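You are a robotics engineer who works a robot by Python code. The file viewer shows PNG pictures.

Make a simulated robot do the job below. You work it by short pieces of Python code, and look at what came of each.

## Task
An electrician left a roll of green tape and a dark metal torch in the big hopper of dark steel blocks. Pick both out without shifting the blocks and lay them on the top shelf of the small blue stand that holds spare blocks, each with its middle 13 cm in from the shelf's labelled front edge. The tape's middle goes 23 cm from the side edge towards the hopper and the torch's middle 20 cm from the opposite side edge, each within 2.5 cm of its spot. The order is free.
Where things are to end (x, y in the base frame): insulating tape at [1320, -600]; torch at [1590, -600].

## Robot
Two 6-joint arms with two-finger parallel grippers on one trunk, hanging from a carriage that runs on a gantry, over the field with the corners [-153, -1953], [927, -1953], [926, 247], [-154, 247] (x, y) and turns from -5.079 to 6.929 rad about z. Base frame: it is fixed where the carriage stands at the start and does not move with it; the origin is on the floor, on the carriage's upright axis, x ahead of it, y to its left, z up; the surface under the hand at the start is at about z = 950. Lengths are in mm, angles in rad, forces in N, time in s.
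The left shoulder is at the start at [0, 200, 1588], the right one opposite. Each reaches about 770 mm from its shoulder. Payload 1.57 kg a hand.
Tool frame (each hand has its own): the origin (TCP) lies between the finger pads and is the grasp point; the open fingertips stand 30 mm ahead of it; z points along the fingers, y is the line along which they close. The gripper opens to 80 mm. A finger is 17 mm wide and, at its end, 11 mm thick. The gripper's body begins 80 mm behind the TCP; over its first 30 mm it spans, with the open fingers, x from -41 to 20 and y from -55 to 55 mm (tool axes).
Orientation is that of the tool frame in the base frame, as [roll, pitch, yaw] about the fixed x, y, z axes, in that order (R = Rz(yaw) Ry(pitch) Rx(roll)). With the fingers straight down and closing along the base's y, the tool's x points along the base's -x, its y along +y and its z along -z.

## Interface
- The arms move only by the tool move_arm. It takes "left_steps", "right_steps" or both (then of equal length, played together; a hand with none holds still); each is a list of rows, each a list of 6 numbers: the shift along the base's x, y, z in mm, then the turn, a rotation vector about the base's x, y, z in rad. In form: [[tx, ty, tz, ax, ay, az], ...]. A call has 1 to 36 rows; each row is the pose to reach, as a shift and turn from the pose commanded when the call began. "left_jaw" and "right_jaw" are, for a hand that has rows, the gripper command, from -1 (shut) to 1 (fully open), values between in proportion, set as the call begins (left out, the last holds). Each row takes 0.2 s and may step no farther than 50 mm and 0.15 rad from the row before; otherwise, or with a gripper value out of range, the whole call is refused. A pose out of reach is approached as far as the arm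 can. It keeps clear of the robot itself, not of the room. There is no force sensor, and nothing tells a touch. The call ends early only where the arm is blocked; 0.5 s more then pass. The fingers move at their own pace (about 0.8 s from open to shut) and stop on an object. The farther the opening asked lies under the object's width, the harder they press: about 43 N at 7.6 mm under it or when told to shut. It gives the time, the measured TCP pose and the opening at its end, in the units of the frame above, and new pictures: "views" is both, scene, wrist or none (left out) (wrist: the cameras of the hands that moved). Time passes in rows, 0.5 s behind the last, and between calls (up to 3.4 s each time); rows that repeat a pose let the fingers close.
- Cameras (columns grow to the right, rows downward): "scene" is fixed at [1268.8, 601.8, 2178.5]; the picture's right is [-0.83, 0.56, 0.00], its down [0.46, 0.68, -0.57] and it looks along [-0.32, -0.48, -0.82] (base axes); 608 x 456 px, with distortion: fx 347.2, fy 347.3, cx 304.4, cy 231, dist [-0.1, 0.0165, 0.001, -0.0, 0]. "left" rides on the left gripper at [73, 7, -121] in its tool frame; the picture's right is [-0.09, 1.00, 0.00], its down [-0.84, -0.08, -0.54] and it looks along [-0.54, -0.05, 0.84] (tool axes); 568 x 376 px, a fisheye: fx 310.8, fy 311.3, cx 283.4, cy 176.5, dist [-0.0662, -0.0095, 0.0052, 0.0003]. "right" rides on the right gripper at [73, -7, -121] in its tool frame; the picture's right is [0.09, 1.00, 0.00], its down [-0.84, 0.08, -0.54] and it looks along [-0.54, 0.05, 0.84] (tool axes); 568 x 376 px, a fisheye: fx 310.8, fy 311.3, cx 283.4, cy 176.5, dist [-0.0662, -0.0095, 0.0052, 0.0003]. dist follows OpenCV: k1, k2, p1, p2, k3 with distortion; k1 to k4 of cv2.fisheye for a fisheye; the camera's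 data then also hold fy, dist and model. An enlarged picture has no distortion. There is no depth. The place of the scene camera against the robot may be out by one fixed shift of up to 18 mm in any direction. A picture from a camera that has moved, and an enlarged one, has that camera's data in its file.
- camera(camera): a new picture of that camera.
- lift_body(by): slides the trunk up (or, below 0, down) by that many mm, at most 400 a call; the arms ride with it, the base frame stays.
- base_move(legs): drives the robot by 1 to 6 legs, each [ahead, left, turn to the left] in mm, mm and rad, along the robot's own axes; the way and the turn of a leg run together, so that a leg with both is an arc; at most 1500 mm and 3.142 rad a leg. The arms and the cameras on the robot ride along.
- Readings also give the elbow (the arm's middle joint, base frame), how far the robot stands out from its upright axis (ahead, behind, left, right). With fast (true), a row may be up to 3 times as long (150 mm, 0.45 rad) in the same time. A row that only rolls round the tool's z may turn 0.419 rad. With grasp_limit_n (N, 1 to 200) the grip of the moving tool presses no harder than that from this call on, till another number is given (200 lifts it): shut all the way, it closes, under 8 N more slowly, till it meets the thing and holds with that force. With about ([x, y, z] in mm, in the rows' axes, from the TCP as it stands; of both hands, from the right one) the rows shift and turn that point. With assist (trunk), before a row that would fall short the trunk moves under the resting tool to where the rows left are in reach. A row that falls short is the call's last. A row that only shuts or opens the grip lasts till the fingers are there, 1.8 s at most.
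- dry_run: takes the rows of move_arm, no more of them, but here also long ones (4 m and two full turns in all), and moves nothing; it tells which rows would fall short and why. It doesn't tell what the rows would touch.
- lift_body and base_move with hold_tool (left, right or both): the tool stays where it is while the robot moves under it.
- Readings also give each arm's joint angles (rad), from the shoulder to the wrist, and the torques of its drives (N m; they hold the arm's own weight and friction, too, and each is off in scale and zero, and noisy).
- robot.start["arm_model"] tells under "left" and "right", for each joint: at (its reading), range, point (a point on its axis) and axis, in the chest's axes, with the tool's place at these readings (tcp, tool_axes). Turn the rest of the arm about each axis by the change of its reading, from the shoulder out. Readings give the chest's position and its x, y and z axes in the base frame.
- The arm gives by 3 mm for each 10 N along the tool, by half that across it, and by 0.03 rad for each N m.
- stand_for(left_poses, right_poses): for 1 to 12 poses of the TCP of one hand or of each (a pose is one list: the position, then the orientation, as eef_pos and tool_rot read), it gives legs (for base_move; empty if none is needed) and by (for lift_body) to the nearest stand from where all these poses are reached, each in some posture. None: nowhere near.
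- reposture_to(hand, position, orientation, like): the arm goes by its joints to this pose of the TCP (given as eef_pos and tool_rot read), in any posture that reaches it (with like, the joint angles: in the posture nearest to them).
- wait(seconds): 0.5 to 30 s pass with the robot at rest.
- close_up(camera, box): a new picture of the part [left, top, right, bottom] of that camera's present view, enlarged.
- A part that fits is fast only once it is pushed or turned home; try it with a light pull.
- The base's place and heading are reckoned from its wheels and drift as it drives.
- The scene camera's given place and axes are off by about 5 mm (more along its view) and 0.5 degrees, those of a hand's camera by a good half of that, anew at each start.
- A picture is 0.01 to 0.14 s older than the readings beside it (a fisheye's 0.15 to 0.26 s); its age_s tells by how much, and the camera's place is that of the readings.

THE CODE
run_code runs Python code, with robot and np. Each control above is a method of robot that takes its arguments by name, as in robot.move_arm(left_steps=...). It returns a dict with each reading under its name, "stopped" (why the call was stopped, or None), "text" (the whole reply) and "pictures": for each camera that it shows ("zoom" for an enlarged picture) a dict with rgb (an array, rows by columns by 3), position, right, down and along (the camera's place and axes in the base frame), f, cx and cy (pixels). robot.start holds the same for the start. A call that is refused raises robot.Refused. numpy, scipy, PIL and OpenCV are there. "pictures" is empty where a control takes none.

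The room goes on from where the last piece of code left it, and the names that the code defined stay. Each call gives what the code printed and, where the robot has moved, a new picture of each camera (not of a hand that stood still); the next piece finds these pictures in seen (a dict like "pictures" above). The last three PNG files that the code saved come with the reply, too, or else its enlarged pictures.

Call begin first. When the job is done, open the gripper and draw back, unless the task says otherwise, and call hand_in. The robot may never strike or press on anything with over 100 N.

Request:
begin()

```text
The code runs in /workdir/runs/start0.
t: 0.0
left_eef_pos: [321.2, 200.6, 999.4]
left_tool_rot: [-3.141, 0.499, 3.141]
left_gripper_width: 79.9
left_joint angles: [0.0, -0.136, 0.0, 1.477, 0.0, -0.84, 0.0]
left_joint torques: [-0.58, 4.03, -0.42, 4.31, 0.05, 0.47, 0.02]
left_elbow: [-11.3, 198.8, 1281.6]
right_eef_pos: [334.5, 23.5, 999.4]
right_tool_rot: [3.142, 0.0, 3.141]
right_gripper_width: 79.9
right_joint angles: [-0.586, 0.742, 0.0, 0.218, 0.0, -0.96, 0.586]
right_joint torques: [-0.58, 10.15, 0.02, 4.8, 0.05, -0.09, -0.02]
right_elbow: [192.0, -71.5, 1387.2]
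trunk travel left (down, up): [-587.0, 49.0]
robot x, y, heading: [-1.2, -1.3, 0.002]
stands out: [386.0, 94.0, 263.0, 287.0]
chest position: [1.4, -0.8, 1588.5]
chest axes: [[1.0, 0.0, 0.0], [0.0, 1.0, 0.0], [0.0, 0.0, 1.0]]
at 0 s; pictures: scene, right, left
```

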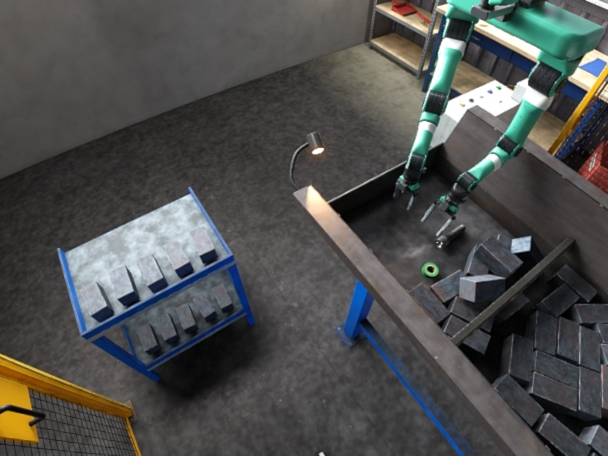

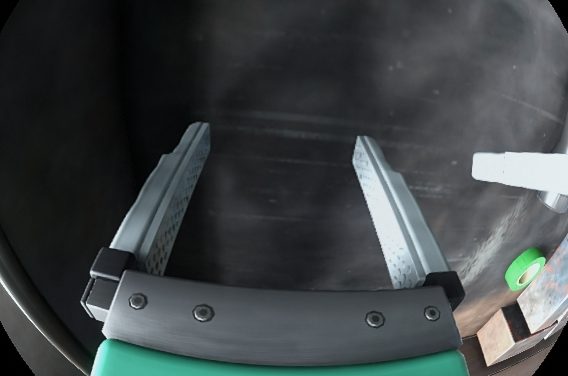

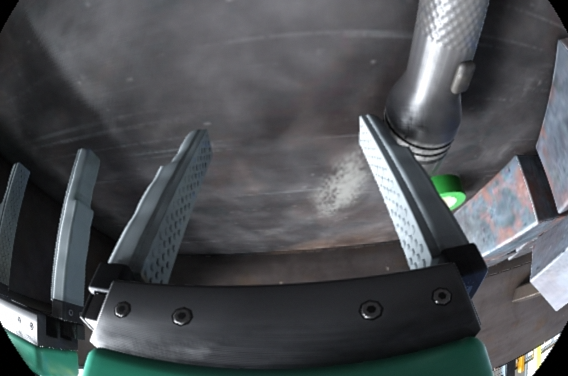

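```python
import json
s=robot.start
for k,v in s.items():
    if k not in('pictures','text'): print(k, v)
for c,p in s['pictures'].items():
    print(c,{k:v for k,v in p.items() if k!='rgb'})
r=robot.close_up(camera='scene',box=[380,180,540,320])
r2=robot.close_up(camera='scene',box=[40,170,270,390])
```

```text
stopped None
t 0.0
left_eef_pos [321.2, 200.6, 999.4]
left_tool_rot [-3.141, 0.499, 3.141]
left_gripper_width 79.9
left_joint angles [0.0, -0.136, 0.0, 1.477, 0.0, -0.84, 0.0]
left_joint torques [-0.58, 4.03, -0.42, 4.31, 0.05, 0.47, 0.02]
left_elbow [-11.3, 198.8, 1281.6]
right_eef_pos [334.5, 23.5, 999.4]
right_tool_rot [3.142, 0.0, 3.141]
right_gripper_width 79.9
right_joint angles [-0.586, 0.742, 0.0, 0.218, 0.0, -0.96, 0.586]
right_joint torques [-0.58, 10.15, 0.02, 4.8, 0.05, -0.09, -0.02]
right_elbow [192.0, -71.5, 1387.2]
trunk travel left (down, up) [-587.0, 49.0]
robot x, y, heading [-1.2, -1.3, 0.002]
stands out [386.0, 94.0, 263.0, 287.0]
chest position [1.4, -0.8, 1588.5]
chest axes [[1.0, 0.0, 0.0], [0.0, 1.0, 0.0], [0.0, 0.0, 1.0]]
arm_model {'left': {'at': [0.0, -0.13701, 0.0, 1.47725, 0.0, -0.8402, -0.00017], 'range': [[-1.8675, 1.8675], [-1.15192, 2.16421], [0.0, 0.0], [0.03491, 2.56563], [-2.86234, 2.86234], [-0.95993, 2.00713], [-3.00197, 3.00197]], 'point': [[0.0, 199.6, 95.2], [0.0, 199.6, 0.0], [-12.4, 199.6, -90.0], [-8.2, 199.6, -304.6], [57.4, 199.6, -354.3], [213.0, 199.6, -390.9], [246.6, 199.6, -452.3]], 'axis': [[0.0, 0.0, 1.0], [0.0001, -1.0, 0.0], [0.0, 0.0, 0.0], [0.0001, -1.0, 0.0], [-0.9735, 0.0, 0.2285], [0.0001, -1.0, 0.0], [-0.4794, 0.0, 0.8776]], 'slides': [False, False, False, False, False, False, False], 'tcp': [320.9, 199.6, -588.3], 'tool_axes': [[-0.8776, 0.0001, -0.4794], [0.0001, 1.0, 0.0], [0.4794, 0.0, -0.8776]]},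 'right': {'at': [-0.5873, 0.74142, 0.0, 0.21852, -0.00017, -0.95993, 0.5873], 'range': [[-1.8675, 1.8675], [-1.15192, 2.16421], [0.0, 0.0], [0.03491, 2.56563], [-2.86234, 2.86234], [-0.95993, 2.00713], [-3.00197, 3.00197]], 'point': [[0.0, -199.6, 95.2], [0.0, -199.6, 0.0], [51.1, -165.6, -67.0], [190.8, -72.6, -200.8], [226.2, -49.0, -271.3], [335.2, 23.5, -363.0], [335.2, 23.5, -433.0]], 'axis': [[0.0, 0.0, -1.0], [0.5541, -0.8325, 0.0], [0.0, 0.0, 0.0], [0.5541, -0.8325, 0.0], [0.682, 0.4539, -0.5735], [0.5541, -0.8324, 0.0001], [0.0001, 0.0, -1.0]], 'slides': [False, False, False, False, False, False, False], 'tcp': [335.2, 23.5, -588.0], 'tool_axes': [[-1.0, -0.0001, -0.0001], [-0.0001, 1.0, 0.0], [0.0001, 0.0, -1.0]]}}
scene {'position': array([1268.8,  601.8, 2178.5]), 'right': array([-0.8305,  0.5571,  0.    ]), 'down': array([ 0.4561,  0.6799, -0.5742]), 'along': array([-0.3199, -0.4769, -0.8187]), 'f': 347.2, 'cx': 304.4, 'cy': 231.0, 'fy': 347.3, 'dist': array([-0.1   ,  0.0165,  0.001 , -0.    ,  0.    ]), 'model': 'radial', 'age_s': 0.039}
right {'position': array([ 262.6,   17. , 1121.6]), 'right': array([-0.0921,  0.9957, -0.0012]), 'down': array([0.8369, 0.0781, 0.5416]), 'along': array([ 0.5394,  0.0488, -0.8406]), 'f': 310.8, 'cx': 283.4, 'cy': 176.5, 'fy': 311.3, 'dist': array([-0.0662, -0.0095,  0.0052,  0.0003]), 'model': 'fisheye', 'age_s': 0.232}
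left {'position': array([ 198.9,  207.1, 1071. ]), 'right': array([0.0808, 0.9957, 0.0452]), 'down': array([ 0.4757, -0.0784,  0.8761]), 'along': array([ 0.8758, -0.0493, -0.48  ]), 'f': 310.8, 'cx': 283.4, 'cy': 176.5, 'fy': 311.3, 'dist': array([-0.0662, -0.0095,  0.0052,  0.0003]), 'model': 'fisheye', 'age_s': 0.211}
at 0 s; pictures: 002_zoom.png, 003_zoom.png
```

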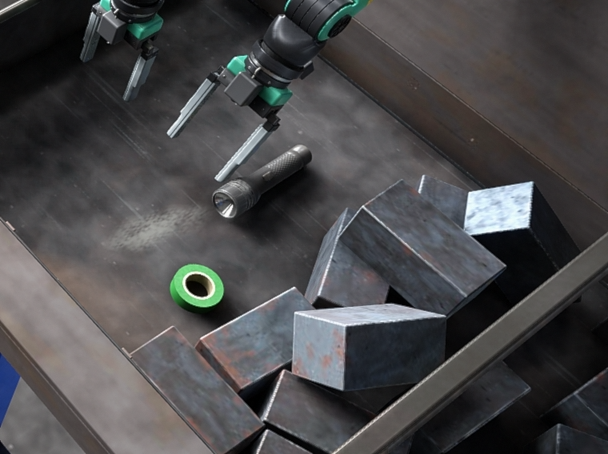

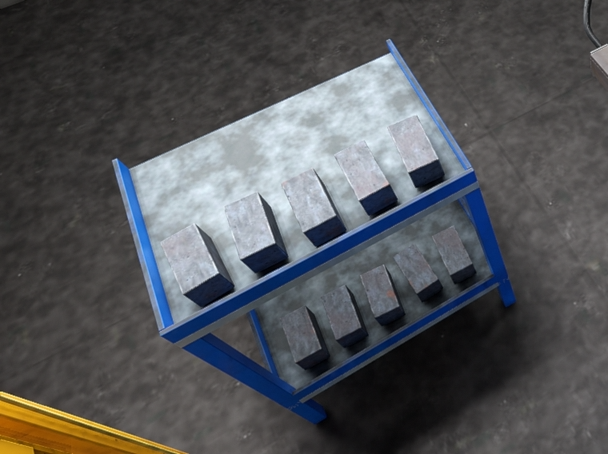

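```python
import cv2
from scipy.spatial.transform import Rotation as Rot
from PIL import Image
np.set_printoptions(precision=3,suppress=True)
def Rc(p): return np.array([p['right'],p['down'],p['along']]).T
def Km(p): return np.array([[p['f'],0,p['cx']],[0,p.get('fy',p['f']),p['cy']],[0,0,1.]])
def ray(p,uv):
    uv=np.array(uv,float).reshape(-1,1,2)
    m=p.get('model')
    if m=='fisheye': n=cv2.fisheye.undistortPoints(uv,Km(p),np.array(p['dist'],float))
    elif m=='radial': n=cv2.undistortPointsIter(uv,Km(p),np.array(p['dist'],float),None,None,(3,100,1e-9))
    else: n=(uv-[p['cx'],p['cy']])/[p['f'],p.get('fy',p['f'])]
    n=n.reshape(-1,2); d=np.c_[n,np.ones(len(n))]@Rc(p).T
    d/=np.linalg.norm(d,axis=1)[:,None]
    return d[0] if len(d)==1 else d
def onz(p,uv,z):
    d=np.atleast_2d(ray(p,uv)); o=np.array(p['position'])
    r=o+d*((z-o[2])/d[:,2])[:,None]
    return r[0] if len(r)==1 else r
def proj(p,X):
    X=np.atleast_2d(np.array(X,float)); c=(X-p['position'])@Rc(p)
    m=p.get('model')
    if m=='fisheye':
        r=np.hypot(c[:,0],c[:,1]); th=np.arctan2(r,c[:,2]); k=p['dist']
        td=th*(1+k[0]*th**2+k[1]*th**4+k[2]*th**6+k[3]*th**8)
        n=c[:,:2]/np.maximum(r,1e-9)[:,None]*td[:,None]
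        return n*[p['f'],p['fy']]+[p['cx'],p['cy']]
    if m=='radial':
        return cv2.projectPoints(c,np.zeros(3),np.zeros(3),Km(p),np.array(p['dist'],float))[0].reshape(-1,2)
    return c[:,:2]/c[:,2:]*[p['f'],p.get('fy',p['f'])]+[p['cx'],p['cy']]
def tri(*obs):
    A=np.zeros((3,3));b=np.zeros(3);L=[]
    for p,uv in obs:
        d=ray(p,uv);M=np.eye(3)-np.outer(d,d);A+=M;b+=M@p['position'];L.append((M,p['position']))
    X=np.linalg.solve(A,b)
    return X,[round(float(np.linalg.norm(M@(X-o))),1) for M,o in L]
zA=r['pictures']['zoom']; zB=r2['pictures']['zoom']
print({k:v for k,v in zA.items() if k!='rgb'})
P0=s['pictures']
print('tape',tri((zA,(198,284)),(P0['right'],(531,272))))
for z in (900,930,950,970):
    print(z,'tape',onz(zA,(198,284),z),'torch head',onz(zA,(224,203),z),'tail',onz(zA,(303,154),z))
print('fingertips pred', proj(zA,[[334.5,23.5-45,969.4],[334.5,23.5+45,969.4],[321.2+14.4,200.6-45,999.4-26.3],[321.2+14.4,200.6+45,999.4-26.3]]))
for z in (600,700,750,800,850,900):
    print(z,onz(zB,[(130,168),(392,53),(470,172),(165,332)],z).round())
print('hopper rim')
for z in (1000,1100,1200,1300):
    print(z,onz(P0['scene'],[(293,193),(311,186),(328,202),(443,143),(470,110),(520,455),(556,455),(572,240),(455,342)],z).round().tolist())
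```

```text
{'position': array([1268.8,  601.8, 2178.5]), 'right': array([-0.831,  0.557,  0.   ]), 'down': array([ 0.456,  0.68 , -0.574]), 'along': array([-0.32 , -0.477, -0.819]), 'f': 1070.3, 'cx': -196.3, 'cy': 165.6, 'age_s': 0.039}
tape (array([473.813, 335.809, 968.65 ]), [6.3, 6.3])
900 tape [434.936 317.106 900.   ] torch head [308.369 244.554 900.   ] tail [147.975 248.721 900.   ]
930 tape [454.502 323.787 930.   ] torch head [330.905 252.937 930.   ] tail [174.275 257.006 930.   ]
950 tape [467.547 328.24  950.   ] torch head [345.93  258.526 950.   ] tail [191.809 262.529 950.   ]
970 tape [480.591 332.694 970.   ] torch head [360.954 264.114 970.   ] tail [209.342 268.053 970.   ]
fingertips pred [[ 92.998  60.562]
 [135.821 100.083]
 [179.791 139.265]
 [227.759 183.492]]
600 [[1842. -940.  600.]
 [1070. -930.  600.]
 [1065. -403.  600.]
 [1870. -410.  600.]]
700 [[1806. -843.  700.]
 [1083. -833.  700.]
 [1078. -340.  700.]
 [1831. -345.  700.]]
750 [[1788. -794.  750.]
 [1089. -784.  750.]
 [1084. -308.  750.]
 [1812. -313.  750.]]
800 [[1769. -745.  800.]
 [1095. -736.  800.]
 [1091. -276.  800.]
 [1793. -281.  800.]]
850 [[1751. -696.  850.]
 [1102. -687.  850.]
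 [1097. -244.  850.]
 [1774. -249.  850.]]
900 [[1733. -647.  900.]
 [1108. -639.  900.]
 [1104. -212.  900.]
 [1755. -217.  900.]]
hopper rim
1000 [[735.0, -287.0, 1000.0], [643.0, -276.0, 1000.0], [635.0, -156.0, 1000.0], [-100.0, -148.0, 1000.0], [-459.0, -261.0, 1000.0], [727.0, 963.0, 1000.0], [635.0, 1033.0, 1000.0], [-128.0, 599.0, 1000.0], [636.0, 596.0, 1000.0]]
1100 [[780.0, -211.0, 1100.0], [696.0, -202.0, 1100.0], [689.0, -92.0, 1100.0], [16.0, -84.0, 1100.0], [-313.0, -188.0, 1100.0], [773.0, 932.0, 1100.0], [689.0, 997.0, 1100.0], [-9.0, 599.0, 1100.0], [690.0, 597.0, 1100.0]]
1200 [[825.0, -136.0, 1200.0], [749.0, -127.0, 1200.0], [742.0, -28.0, 1200.0], [132.0, -20.0, 1200.0], [-166.0, -115.0, 1200.0], [819.0, 901.0, 1200.0], [743.0, 960.0, 1200.0], [109.0, 599.0, 1200.0], [744.0, 597.0, 1200.0]]
1300 [[871.0, -60.0, 1300.0], [803.0, -53.0, 1300.0], [796.0, 37.0, 1300.0], [249.0, 43.0, 1300.0], [-19.0, -41.0, 1300.0], [865.0, 871.0, 1300.0], [796.0, 924.0, 1300.0], [228.0, 600.0, 1300.0], [797.0, 598.0, 1300.0]]
at 0 s; pictures: none, as the robot has not moved
```

```python
a=robot.close_up(camera='scene',box=[270,100,480,290])
b=robot.close_up(camera='scene',box=[410,210,490,290])
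c=robot.close_up(camera='scene',box=[380,0,608,200])
zC=a['pictures']['zoom'];zD=b['pictures']['zoom'];zE=c['pictures']['zoom']
```

```text
at 0 s; pictures: 004_zoom.png, 005_zoom.png, 006_zoom.png
```

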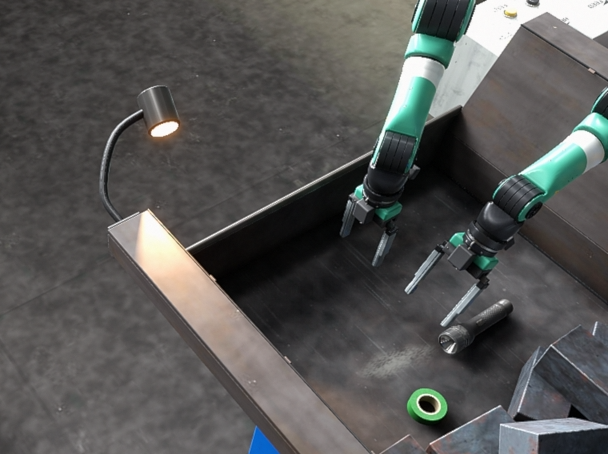

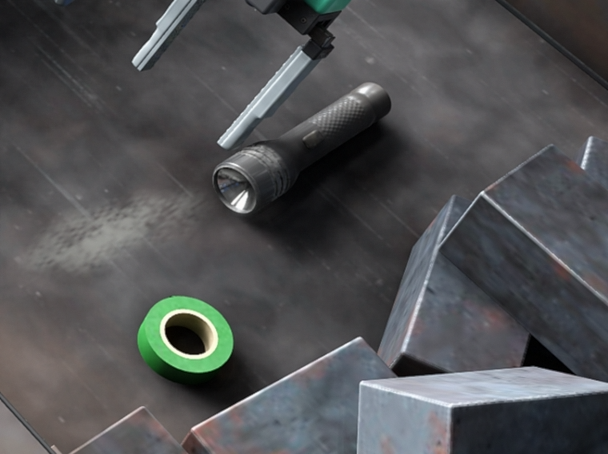

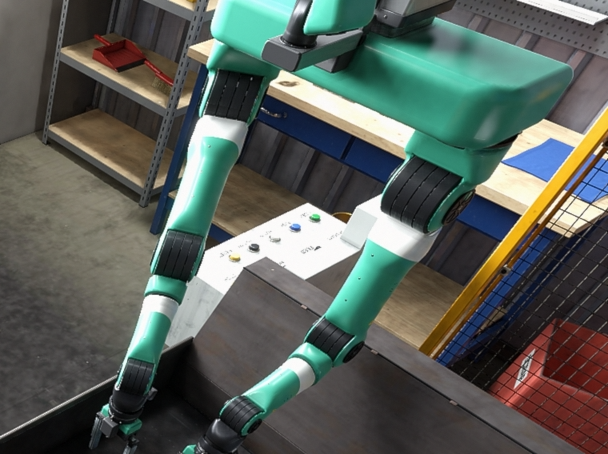

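```python
from scipy.optimize import least_squares
AM=s['arm_model']
def fk(h,q):
    m=AM[h]; T=np.eye(4); pts=[]
    for i in range(7):
        a=np.array(m['axis'][i],float); p=np.array(m['point'][i],float)
        pts.append((T@np.r_[p,1])[:3])
        if np.linalg.norm(a)<.5: continue
        R=Rot.from_rotvec(a/np.linalg.norm(a)*(q[i]-m['at'][i])).as_matrix()
        M=np.eye(4);M[:3,:3]=R;M[:3,3]=p-R@p;T=T@M
    return (T@np.r_[m['tcp'],1])[:3], T[:3,:3]@np.array(m['tool_axes']).T, np.array(pts)
def ik(h,P,R,chest,head,q0=None):
    Z=Rot.from_euler('z',head).as_matrix(); p=Z.T@(np.array(P)-chest); Rr=Z.T@R
    idx=[0,1,3,4,5,6]; rg=np.array(AM[h]['range'])[idx]
    if q0 is None:
        sh=np.array(AM[h]['point'][1]); y=np.arctan2(p[1]-sh[1],p[0]-sh[0])
        q0=[y*(1 if h=='left' else -1),.3,0,.9,0,-.6,0]
    def full(x): q=np.zeros(7);q[idx]=x;return q
    def f(x):
        a,b,_=fk(h,full(x)); return np.r_[a-p,300*Rot.from_matrix(b@Rr.T).as_rotvec()]
    o=least_squares(f,np.clip(np.array(q0)[idx],rg[:,0]+1e-3,rg[:,1]-1e-3),bounds=(rg[:,0],rg[:,1]))
    return full(o.x), round(float(np.linalg.norm(o.fun)),1)
def TR(yaw,tilt,roll=0):
    # fingers down, leaning outward by tilt toward the heading yaw; roll about the tool z
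    return (Rot.from_euler('z',yaw)*Rot.from_euler('y',-tilt)*Rot.from_matrix(np.diag([-1.,1,-1]))*Rot.from_euler('z',roll)).as_matrix()
S=dict(s)
def upd(r):
    for k,v in r.items():
        if k not in('pictures','text'): S[k]=v
    return r
def pose(h): return np.array(S[h+'_eef_pos'],float), Rot.from_euler('xyz',S[h+'_tool_rot']).as_matrix()
def rows_to(h,wps,step=30,ang=0.1):
    p0,R0=pose(h); rows=[]; pa,Ra=p0,R0
    for P,R in wps:
        P=np.array(P,float); R=Ra if R is None else R
        rv=Rot.from_matrix(R@Ra.T).as_rotvec()
        n=max(1,int(np.ceil(max(np.linalg.norm(P-pa)/step,np.linalg.norm(rv)/ang))))
        for i in range(1,n+1):
            t=i/n; Rt=Rot.from_rotvec(rv*t).as_matrix()@Ra
            rows.append([float(x) for x in np.r_[pa+(P-pa)*t-p0,Rot.from_matrix(Rt@R0.T).as_rotvec()]])
        pa,Ra=P,R
    return rows
def st(h=None):
    for hh in ([h] if h else ['left','right']):
        print(hh,S[hh+'_eef_pos'],S[hh+'_tool_rot'],'w',S[hh+'_gripper_width'],'q',S[hh+'_joint angles'],'elb',S[hh+'_elbow'],'tq',S[hh+'_joint torques'])
    print('t',S['t'],'base',S['robot x, y, heading'],'chest',S['chest position'],'stopped',S['stopped'])
def dry(h,wps,**k):
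    r=robot.dry_run(**{h+'_steps':rows_to(h,wps,**k)}); print(r['text']); return r
def go(h,wps,step=30,ang=0.1,**k):
    r=upd(robot.move_arm(**{h+'_steps':rows_to(h,wps,step,ang)},**k)); st(h); return r
print(TR(0,.5)-pose('left')[1])
print(fk('left',S['left_joint angles'])[:2])
for P,t in (([300,230,1100],.6),([330,240,1080],.5),([380,260,1120],.5),([270,260,985],.35),([270,260,985],.45),([270,260,1040],.45)):
    print(P,t,ik('left',P,TR(0,t),np.array([0,0,1588.]),0),ik('left',P,TR(0,t),np.array([0,0,1636.]),0))
dry('left',[([340,220,1090],TR(0,.55))])
```

```text
[[ 0.    -0.001  0.001]
 [-0.001  0.     0.001]
 [-0.001  0.001  0.   ]]
(array([ 321.463,  199.6  , -588.036]), array([[-0.877, -0.   ,  0.48 ],
       [-0.   ,  1.   ,  0.   ],
       [-0.48 , -0.   , -0.877]]))
[300, 230, 1100] 0.6 (array([ 0.158, -0.353,  0.   ,  1.959,  0.103, -0.96 , -0.185]), 20.3) (array([ 0.174, -0.296,  0.   ,  1.792,  0.124, -0.907, -0.221]), 0.0)
[330, 240, 1080] 0.5 (array([ 0.165, -0.203,  0.   ,  1.748,  0.09 , -0.96 , -0.189]), 35.4) (array([ 0.178, -0.133,  0.   ,  1.596,  0.103, -0.96 , -0.214]), 4.9)
[380, 260, 1120] 0.5 (array([ 0.198, -0.063,  0.   ,  1.672,  0.106, -0.96 , -0.221]), 61.9) (array([ 0.208, -0.001,  0.   ,  1.524,  0.116, -0.96 , -0.243]), 30.6)
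[270, 260, 985] 0.35 (array([ 0.299, -0.176,  0.   ,  1.484,  0.122, -0.96 , -0.351]), 6.6) (array([ 0.304, -0.088,  0.   ,  1.195,  0.147, -0.777, -0.391]), 0.0)
[270, 260, 985] 0.45 (array([ 0.337, -0.222,  0.   ,  1.51 ,  0.19 , -0.87 , -0.429]), 0.0) (array([ 0.337, -0.132,  0.   ,  1.193,  0.241, -0.648, -0.5  ]), 0.0)
[270, 260, 1040] 0.45 (array([ 0.314, -0.307,  0.   ,  1.746,  0.157, -0.96 , -0.368]), 20.7) (array([ 0.337, -0.232,  0.   ,  1.551,  0.185, -0.9  , -0.422]), 0.0)
left hand would fall short: row 2, 3, 4 (row 2: joint 5 at its end (1 is at the shoulder); short by 10.0 mm and 0.0 rad; no clear posture reaches the last pose from here; it does with the tool turned by [-0.227, 0.0, -0.14] rad about the base axes; with assist the robot looks for a place from which the rows are in reach)
at 0 s; pictures: scene
```

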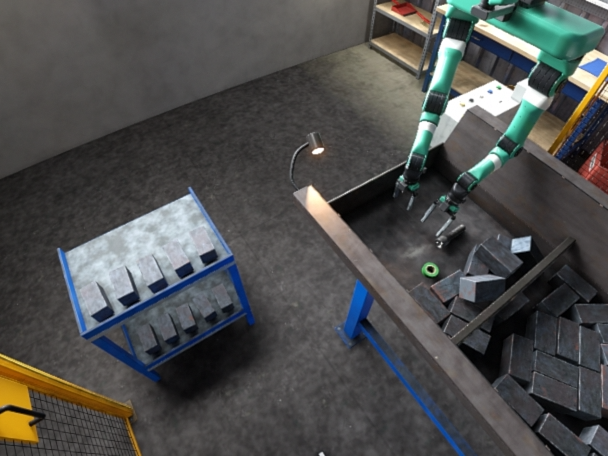

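```python
r=upd(robot.lift_body(by=45)); st()
r=go('left',[([300,240,1050],TR(0,.47))],views='both')
V1=r['pictures']
```

```text
left [321.7, 199.6, 1044.0] [-3.141, 0.501, 3.141] w 79.9 q [0.0, -0.136, 0.0, 1.473, 0.0, -0.836, 0.0] elb [-6.6, 199.4, 1329.2] tq [-0.67, 4.21, -0.48, 4.07, 0.03, 0.52, 0.03]
right [334.7, 22.3, 1045.6] [3.142, 0.0, 3.141] w 79.9 q [-0.586, 0.74, 0.0, 0.218, 0.0, -0.96, 0.586] elb [192.7, -70.2, 1431.7] tq [-0.69, 9.78, 0.04, 5.26, 0.03, -0.17, 0.02]
t 1.2 base [-1.2, -1.3, 0.002] chest [-0.1, 0.0, 1633.4] stopped None
left [298.4, 241.1, 1050.3] [3.14, 0.477, 3.138] w 79.9 q [0.208, -0.187, 0.0, 1.559, 0.119, -0.909, -0.262] elb [-24.2, 196.0, 1326.2] tq [-0.8, 3.82, -0.45, 4.05, 0.05, 0.39, 0.08]
t 2.1 base [-1.2, -1.3, 0.002] chest [-0.1, 0.0, 1633.3] stopped None
at 2 s; pictures: scene, right, left
```

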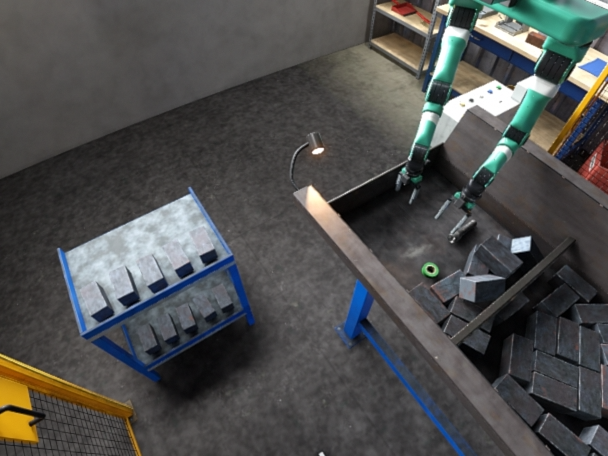

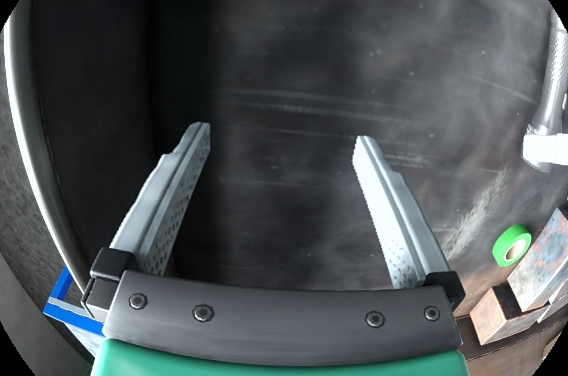

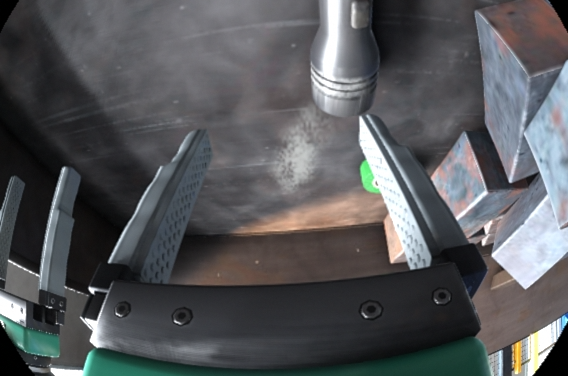

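```python
a=robot.close_up(camera='left',box=[270,0,450,130]); zL1=a['pictures']['zoom']
b=robot.close_up(camera='right',box=[440,190,568,350]); zR1=b['pictures']['zoom']
c=robot.close_up(camera='scene',box=[385,165,505,295]); zS1=c['pictures']['zoom']
print('button',tri((V1['left'],(360,12)),(P0['left'],(463,77))), tri((V1['left'],(360,12)),(P0['left'],(463,77)),(zD,(311,138))))
```

```text
button (array([266.737, 282.493, 987.121]), [10.2, 10.2]) (array([275.961, 280.078, 978.04 ]), [16.2, 8.1, 14.9])
at 2 s; pictures: 012_zoom.png, 013_zoom.png, 014_zoom.png
```

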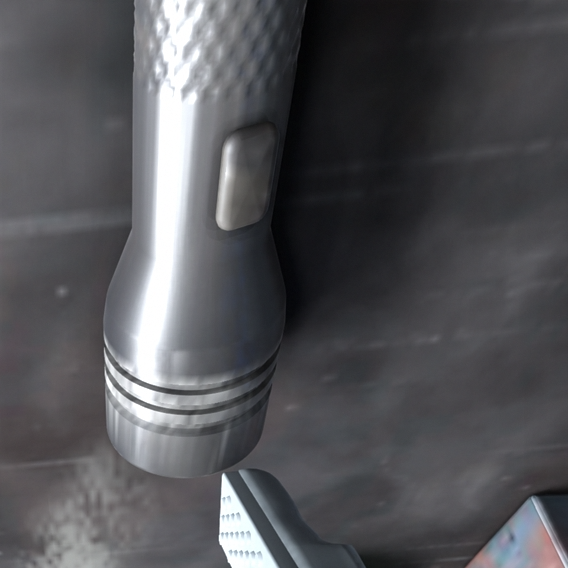

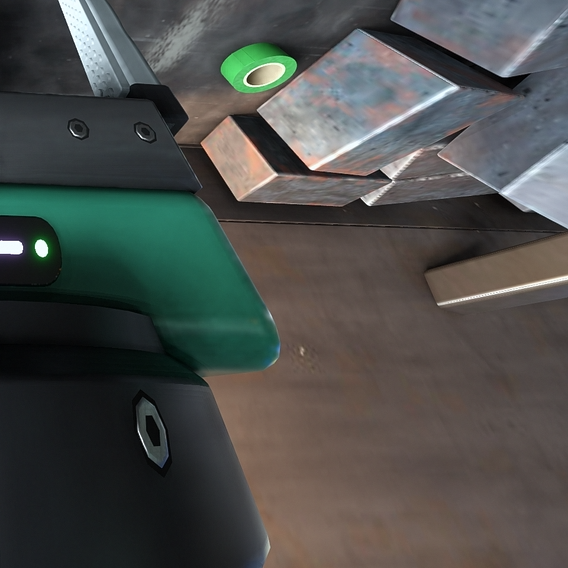

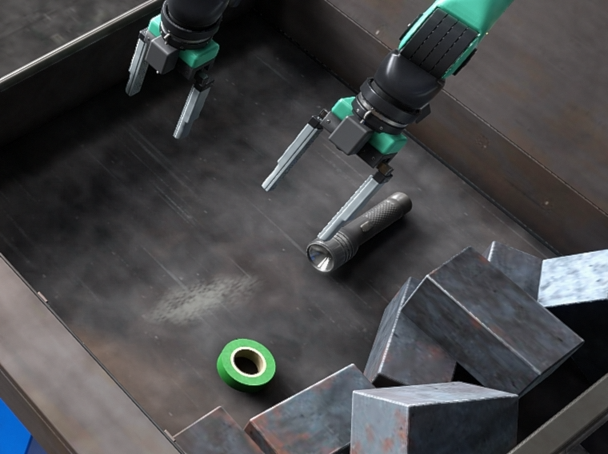

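```python
print({k:v for k,v in zL1.items() if k!='rgb'}); print({k:v for k,v in V1['left'].items() if k!='rgb'})
print(ray(zL1,(246,178)),ray(V1['left'],(360,12)),ray(P0['left'],(463,77)))
print('button',tri((zL1,(246,178)),(P0['left'],(463,77))), tri((zL1,(246,178)),(zD,(311,138))), tri((P0['left'],(463,77)),(zD,(311,138))))
print('tape',tri((zR1,(264,75)),(zS1,(247,361))))
def tips(h):
    p,R=pose(h); w=S[h+'_gripper_width']/2
    return np.array([p+R@[0,-w-3,30],p+R@[0,w+3,30]])
print(proj(zS1,tips('left')),proj(zS1,tips('right')))
print(proj(V1['left'],tips('left')),proj(V1['right'],tips('right')))
Image.fromarray(P0['left']['rgb']).resize((1136,752),Image.LANCZOS).save('a.png')
Image.fromarray(V1['left']['rgb']).resize((1136,752),Image.LANCZOS).save('b.png')
```

```text
{'position': array([ 178.7,  248.4, 1125. ]), 'right': array([0.083, 0.996, 0.043]), 'down': array([ 0.498, -0.079,  0.863]), 'along': array([ 0.863, -0.05 , -0.503]), 'f': 724.0, 'cx': 36.0, 'cy': 619.7, 'age_s': 0.209}
{'position': array([ 178.7,  248.4, 1125. ]), 'right': array([0.084, 0.996, 0.043]), 'down': array([ 0.498, -0.079,  0.863]), 'along': array([ 0.863, -0.051, -0.503]), 'f': 310.8, 'cx': 283.4, 'cy': 176.5, 'fy': 311.3, 'dist': array([-0.066, -0.009,  0.005,  0.   ]), 'model': 'fisheye', 'age_s': 0.212}
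[ 0.483  0.238 -0.843] [ 0.479  0.235 -0.846] [ 0.579  0.535 -0.615]
button (array([268.341, 283.608, 985.65 ]), [9.9, 9.9]) (array([272.648, 278.781, 969.708]), [14.3, 14.3]) (array([284.108, 275.523, 983.314]), [7.9, 7.9])
tape (array([476.69 , 335.376, 968.927]), [4.5, 4.5])
[[277.804 192.638]
 [331.001 240.177]] [[140.605  94.238]
 [186.485 135.842]]
Traceback (most recent call last):
  File "code7", line 9, in <module>
    print(proj(V1['left'],tips('left')),proj(V1['right'],tips('right')))
                                             ~~^^^^^^^^^
KeyError: 'right'
at 2 s; pictures: none, as the robot has not moved
```

```python
print(onz(zD,[(233,188),(375,97),(311,138),(186,333)],970)); print(onz(zS1,[(320,258),(400,202),(369,227),(247,361)],970))
print(proj(V1['left'],tips('left')))
Image.fromarray(P0['left']['rgb']).resize((1136,752),Image.LANCZOS).save('a.png')
Image.fromarray(V1['left']['rgb']).resize((1136,752),Image.LANCZOS).save('b.png')
def ortho(p,x0,x1,y0,y1,z,sc=2,grid=50,name=None):
    # top view, x to the right, y up
    xs=np.arange(x0,x1,1/sc); ys=np.arange(y1,y0,-1/sc)
    X,Y=np.meshgrid(xs,ys); Pw=np.c_[X.ravel(),Y.ravel(),np.full(X.size,z)]
    uv=proj(p,Pw); c=(Pw-p['position'])@Rc(p); uv[c[:,2]<=1]=-10
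    uv=uv.reshape(X.shape+(2,)).astype(np.float32)
    im=cv2.remap(np.ascontiguousarray(p['rgb']),uv[...,0],uv[...,1],cv2.INTER_CUBIC)
    if grid:
        ov=im.copy()
        for x in range(int(np.ceil(x0/grid)*grid),int(x1),grid):
            u=int(round((x-x0)*sc)); cv2.line(ov,(u,0),(u,im.shape[0]),(255,255,0),1); cv2.putText(im,str(x),(u+2,12),0,.4,(255,255,0),1)
        for y in range(int(np.ceil(y0/grid)*grid),int(y1),grid):
            v=int(round((y1-y)*sc)); cv2.line(ov,(0,v),(im.shape[1],v),(255,255,0),1); cv2.putText(im,str(y),(2,v-2),0,.4,(255,255,0),1)
        im=cv2.addWeighted(im,.7,ov,.3,0)
    if name: Image.fromarray(im).save(name)
    return im
ims=[ortho(p,150,550,200,400,968) for p in (P0['left'],V1['left'],zD)]
Image.fromarray(np.vstack(ims)).save('c.png')
```

```text
[[362.413 264.721 970.   ]
 [207.83  266.794 970.   ]
 [278.76  265.833 970.   ]
 [482.391 333.169 970.   ]]
[[299.712 280.159 970.   ]
 [148.262 277.504 970.   ]
 [212.176 282.038 970.   ]
 [481.431 333.025 970.   ]]
[[205.978 145.787]
 [360.729 133.086]]
at 2 s; pictures: a.png, b.png, c.png
```

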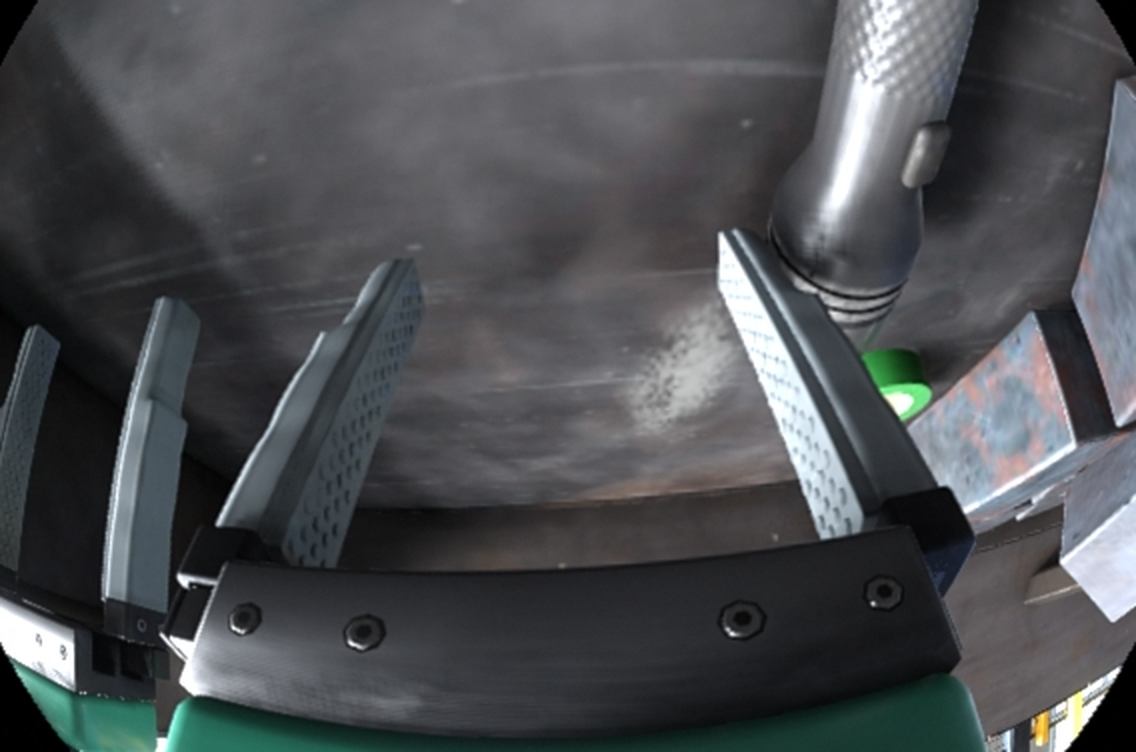

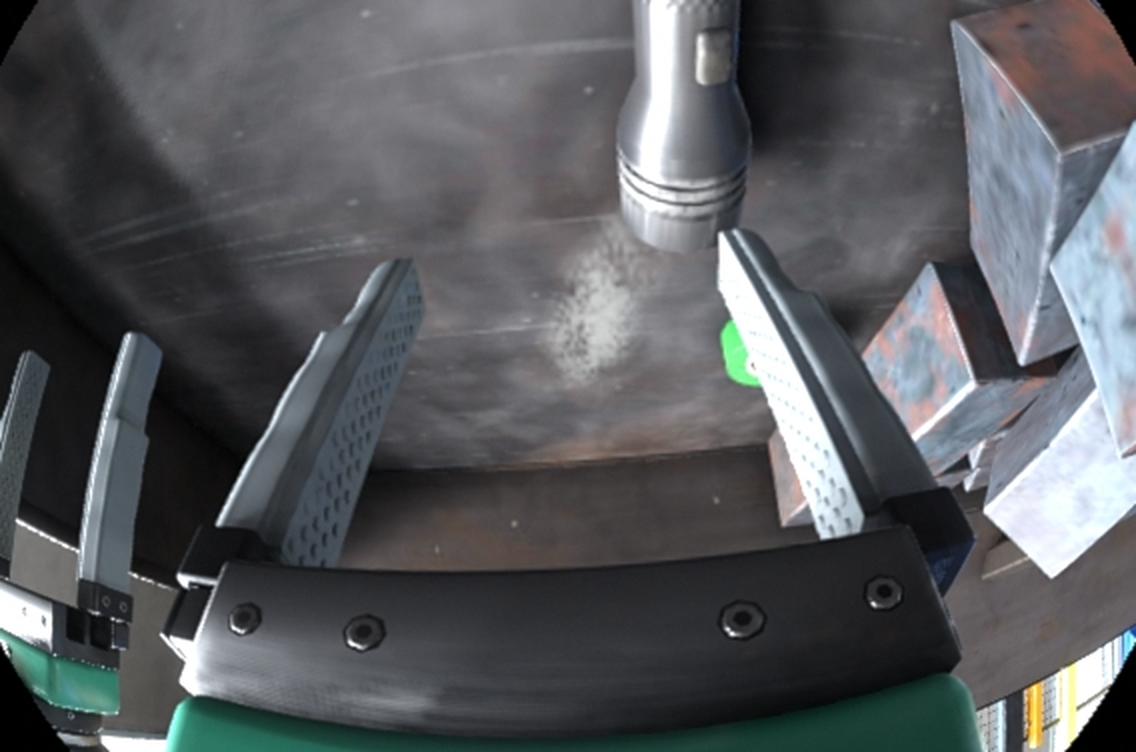

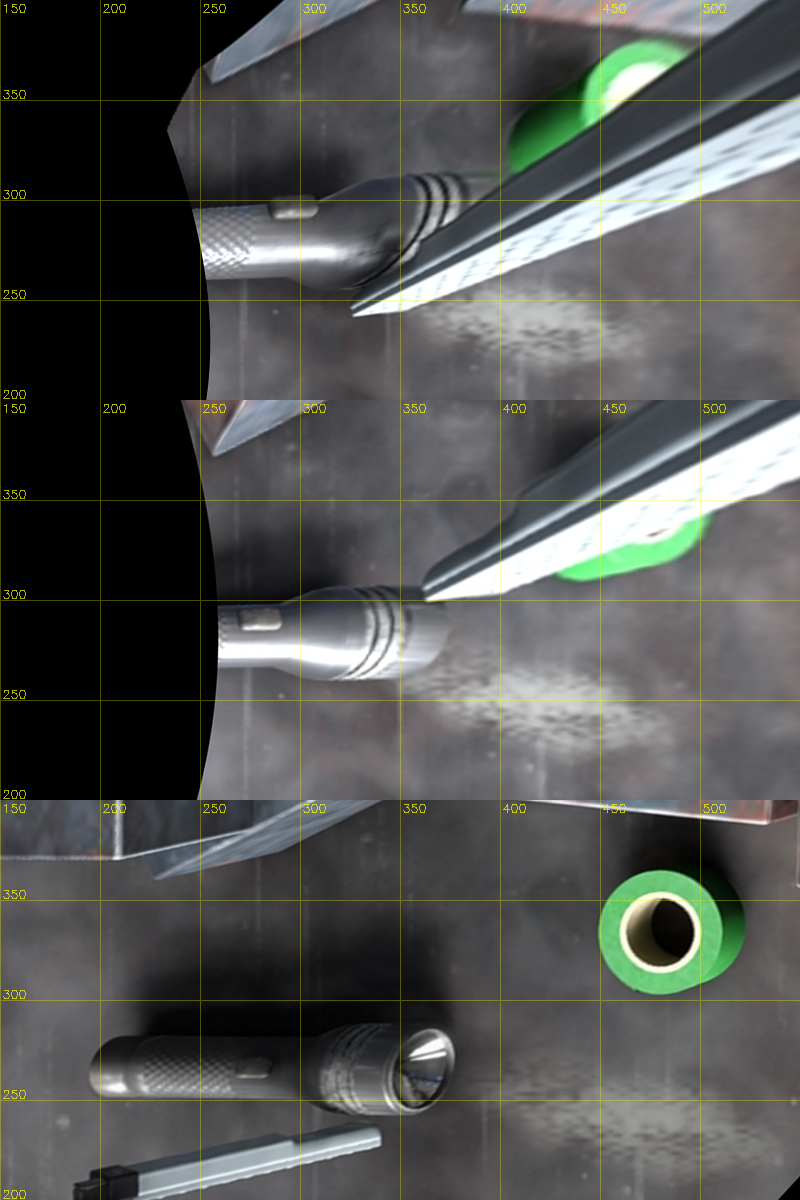

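```python
c=robot.close_up(camera='scene',box=[410,210,490,290]); zD2=c['pictures']['zoom']
b=robot.close_up(camera='right',box=[470,0,568,200]); zR2=b['pictures']['zoom']
Lf=robot.camera(camera='left')['pictures']['left']; Rf=robot.camera(camera='right')['pictures']['right']
ims=[ortho(p,120,550,200,400,968) for p in (Lf,zR2,zD2)]
Image.fromarray(np.vstack(ims)).save('c.png')
Image.fromarray(np.hstack([zD['rgb'],zD2['rgb']])).save('a.png')
Image.fromarray(zR2['rgb']).save('b.png')
```

```text
at 2 s; pictures: c.png, a.png, b.png
```

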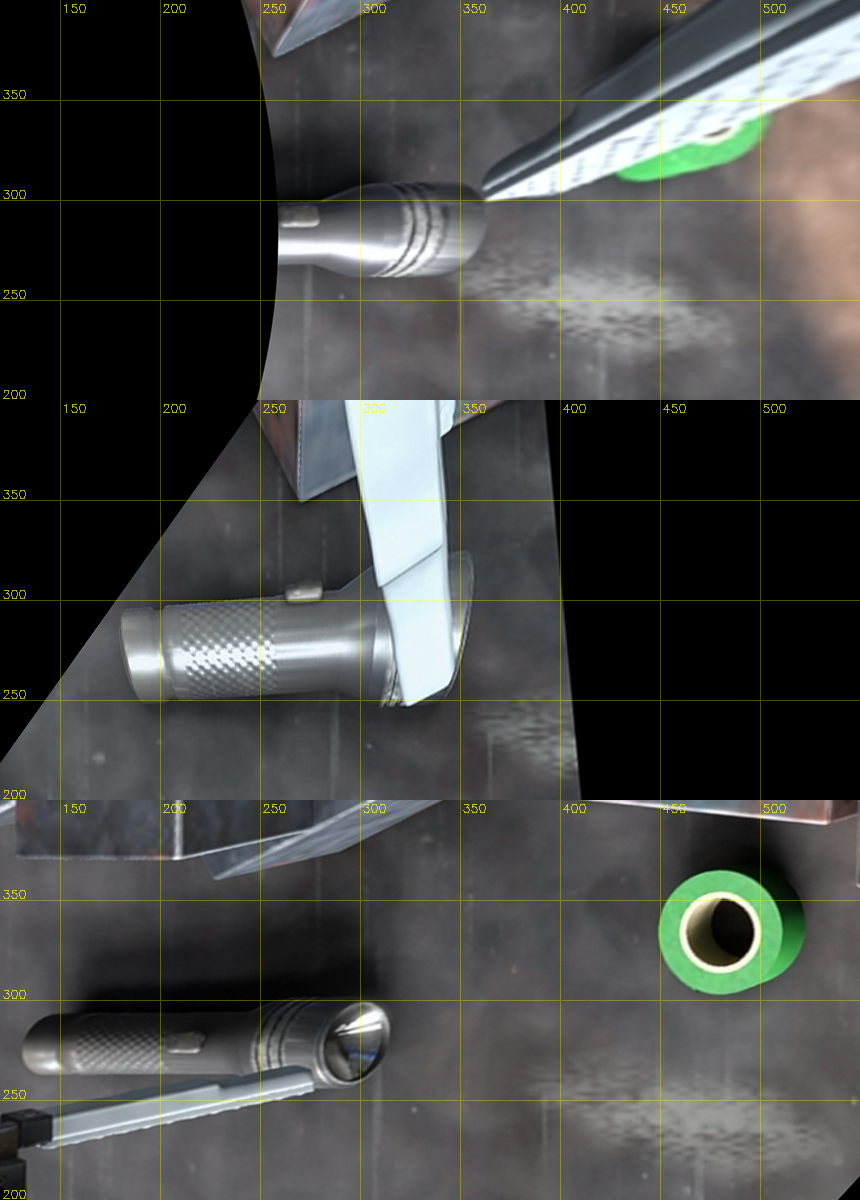

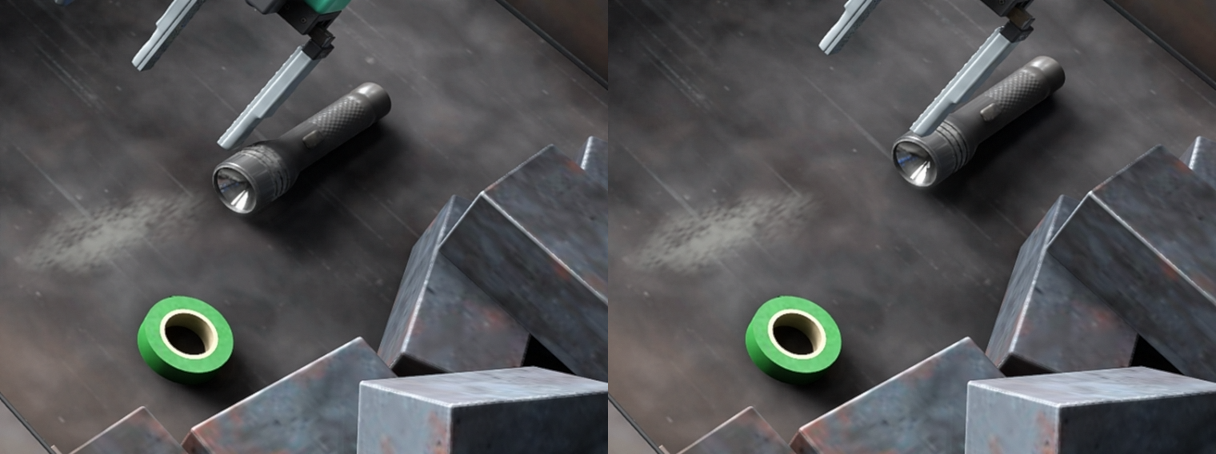

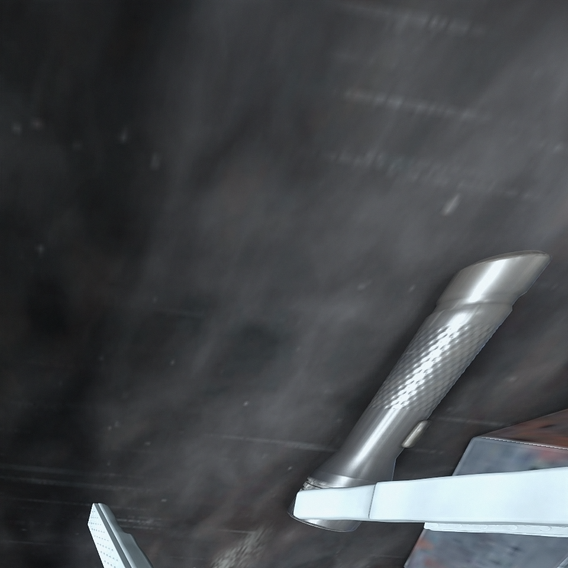

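```python
print([p['age_s'] for p in (V1['left'],zL1,Lf,zR2,Rf,zS1,zD2)])
r=upd(robot.wait(seconds=2)); st()
zD3=robot.close_up(camera='scene',box=[410,200,500,290])['pictures']['zoom']
zR3=robot.close_up(camera='right',box=[470,0,568,200])['pictures']['zoom']
Lf=robot.camera(camera='left')['pictures']['left']
ims=[ortho(p,60,550,200,400,968) for p in (Lf,zR3,zD3)]
Image.fromarray(np.vstack(ims)).save('c.png')
Image.fromarray(zD3['rgb']).save('a.png')
```

```text
[0.212, 0.209, 0.209, 0.23, 0.23, 0.037, 0.037]
left [298.5, 241.1, 1050.3] [3.139, 0.475, 3.14] w 79.9 q [0.206, -0.187, 0.0, 1.559, 0.115, -0.909, -0.257] elb [-24.2, 196.0, 1326.2] tq [-0.54, 3.15, -0.49, 4.12, 0.13, 0.41, 0.02]
right [335.0, 22.5, 1045.8] [3.142, 0.0, 3.141] w 79.9 q [-0.586, 0.742, 0.0, 0.218, 0.0, -0.96, 0.586] elb [190.8, -72.4, 1432.0] tq [-0.6, 10.21, -0.04, 4.94, 0.03, -0.07, -0.01]
t 4.1 base [-1.2, -1.3, 0.002] chest [-0.1, 0.0, 1633.3] stopped None
at 4 s; pictures: scene, c.png, a.png
```

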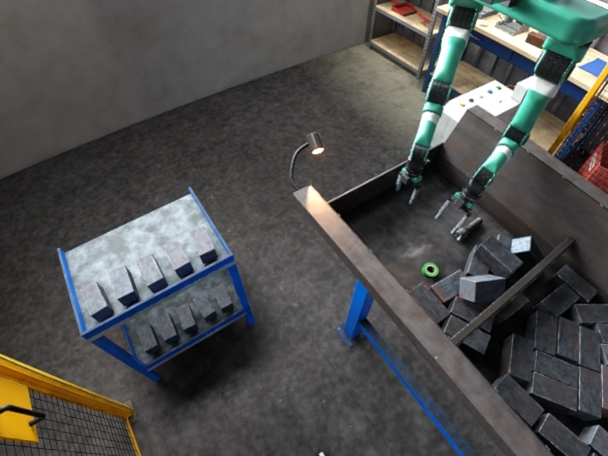

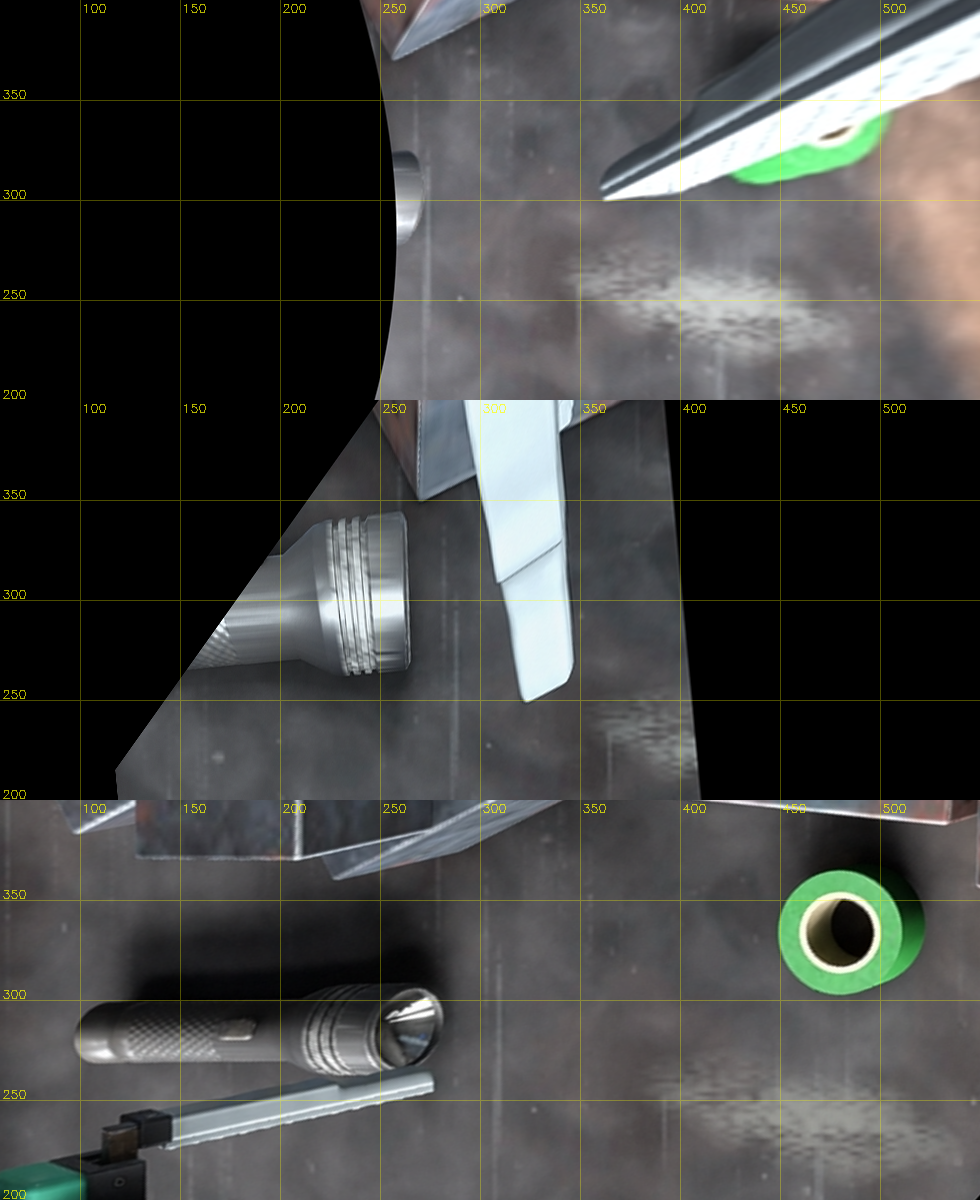

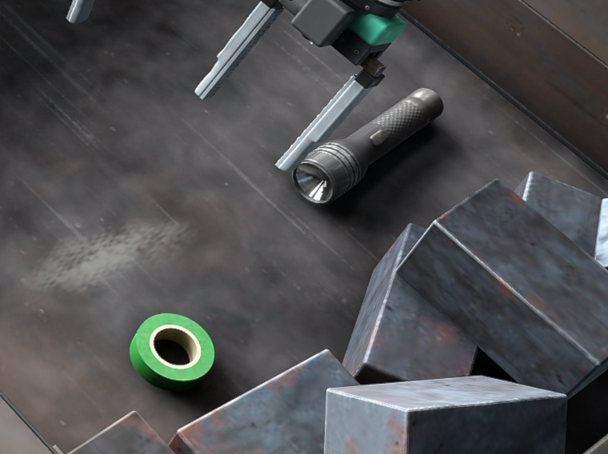

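```python
def onplane(p,uv,ax,val):
    d=np.atleast_2d(ray(p,uv)); o=np.array(p['position'])
    return o+d*((val-o[ax])/d[:,ax])[:,None]
zF=robot.close_up(camera='scene',box=[400,90,608,290])['pictures']['zoom']
im=(255*(zF['rgb']/255.)**0.6).astype(np.uint8); Image.fromarray(im).resize((1216,int(1216*im.shape[0]/im.shape[1])),Image.LANCZOS).save('a.png')
zG=robot.close_up(camera='scene',box=[270,110,450,260])['pictures']['zoom']
im=(255*(zG['rgb']/255.)**0.6).astype(np.uint8); Image.fromarray(im).resize((1216,int(1216*im.shape[0]/im.shape[1])),Image.LANCZOS).save('b.png')
print(zF['rgb'].shape,zG['rgb'].shape)
```

```text
(454, 608, 3) (454, 608, 3)
at 4 s; pictures: a.png, b.png
```

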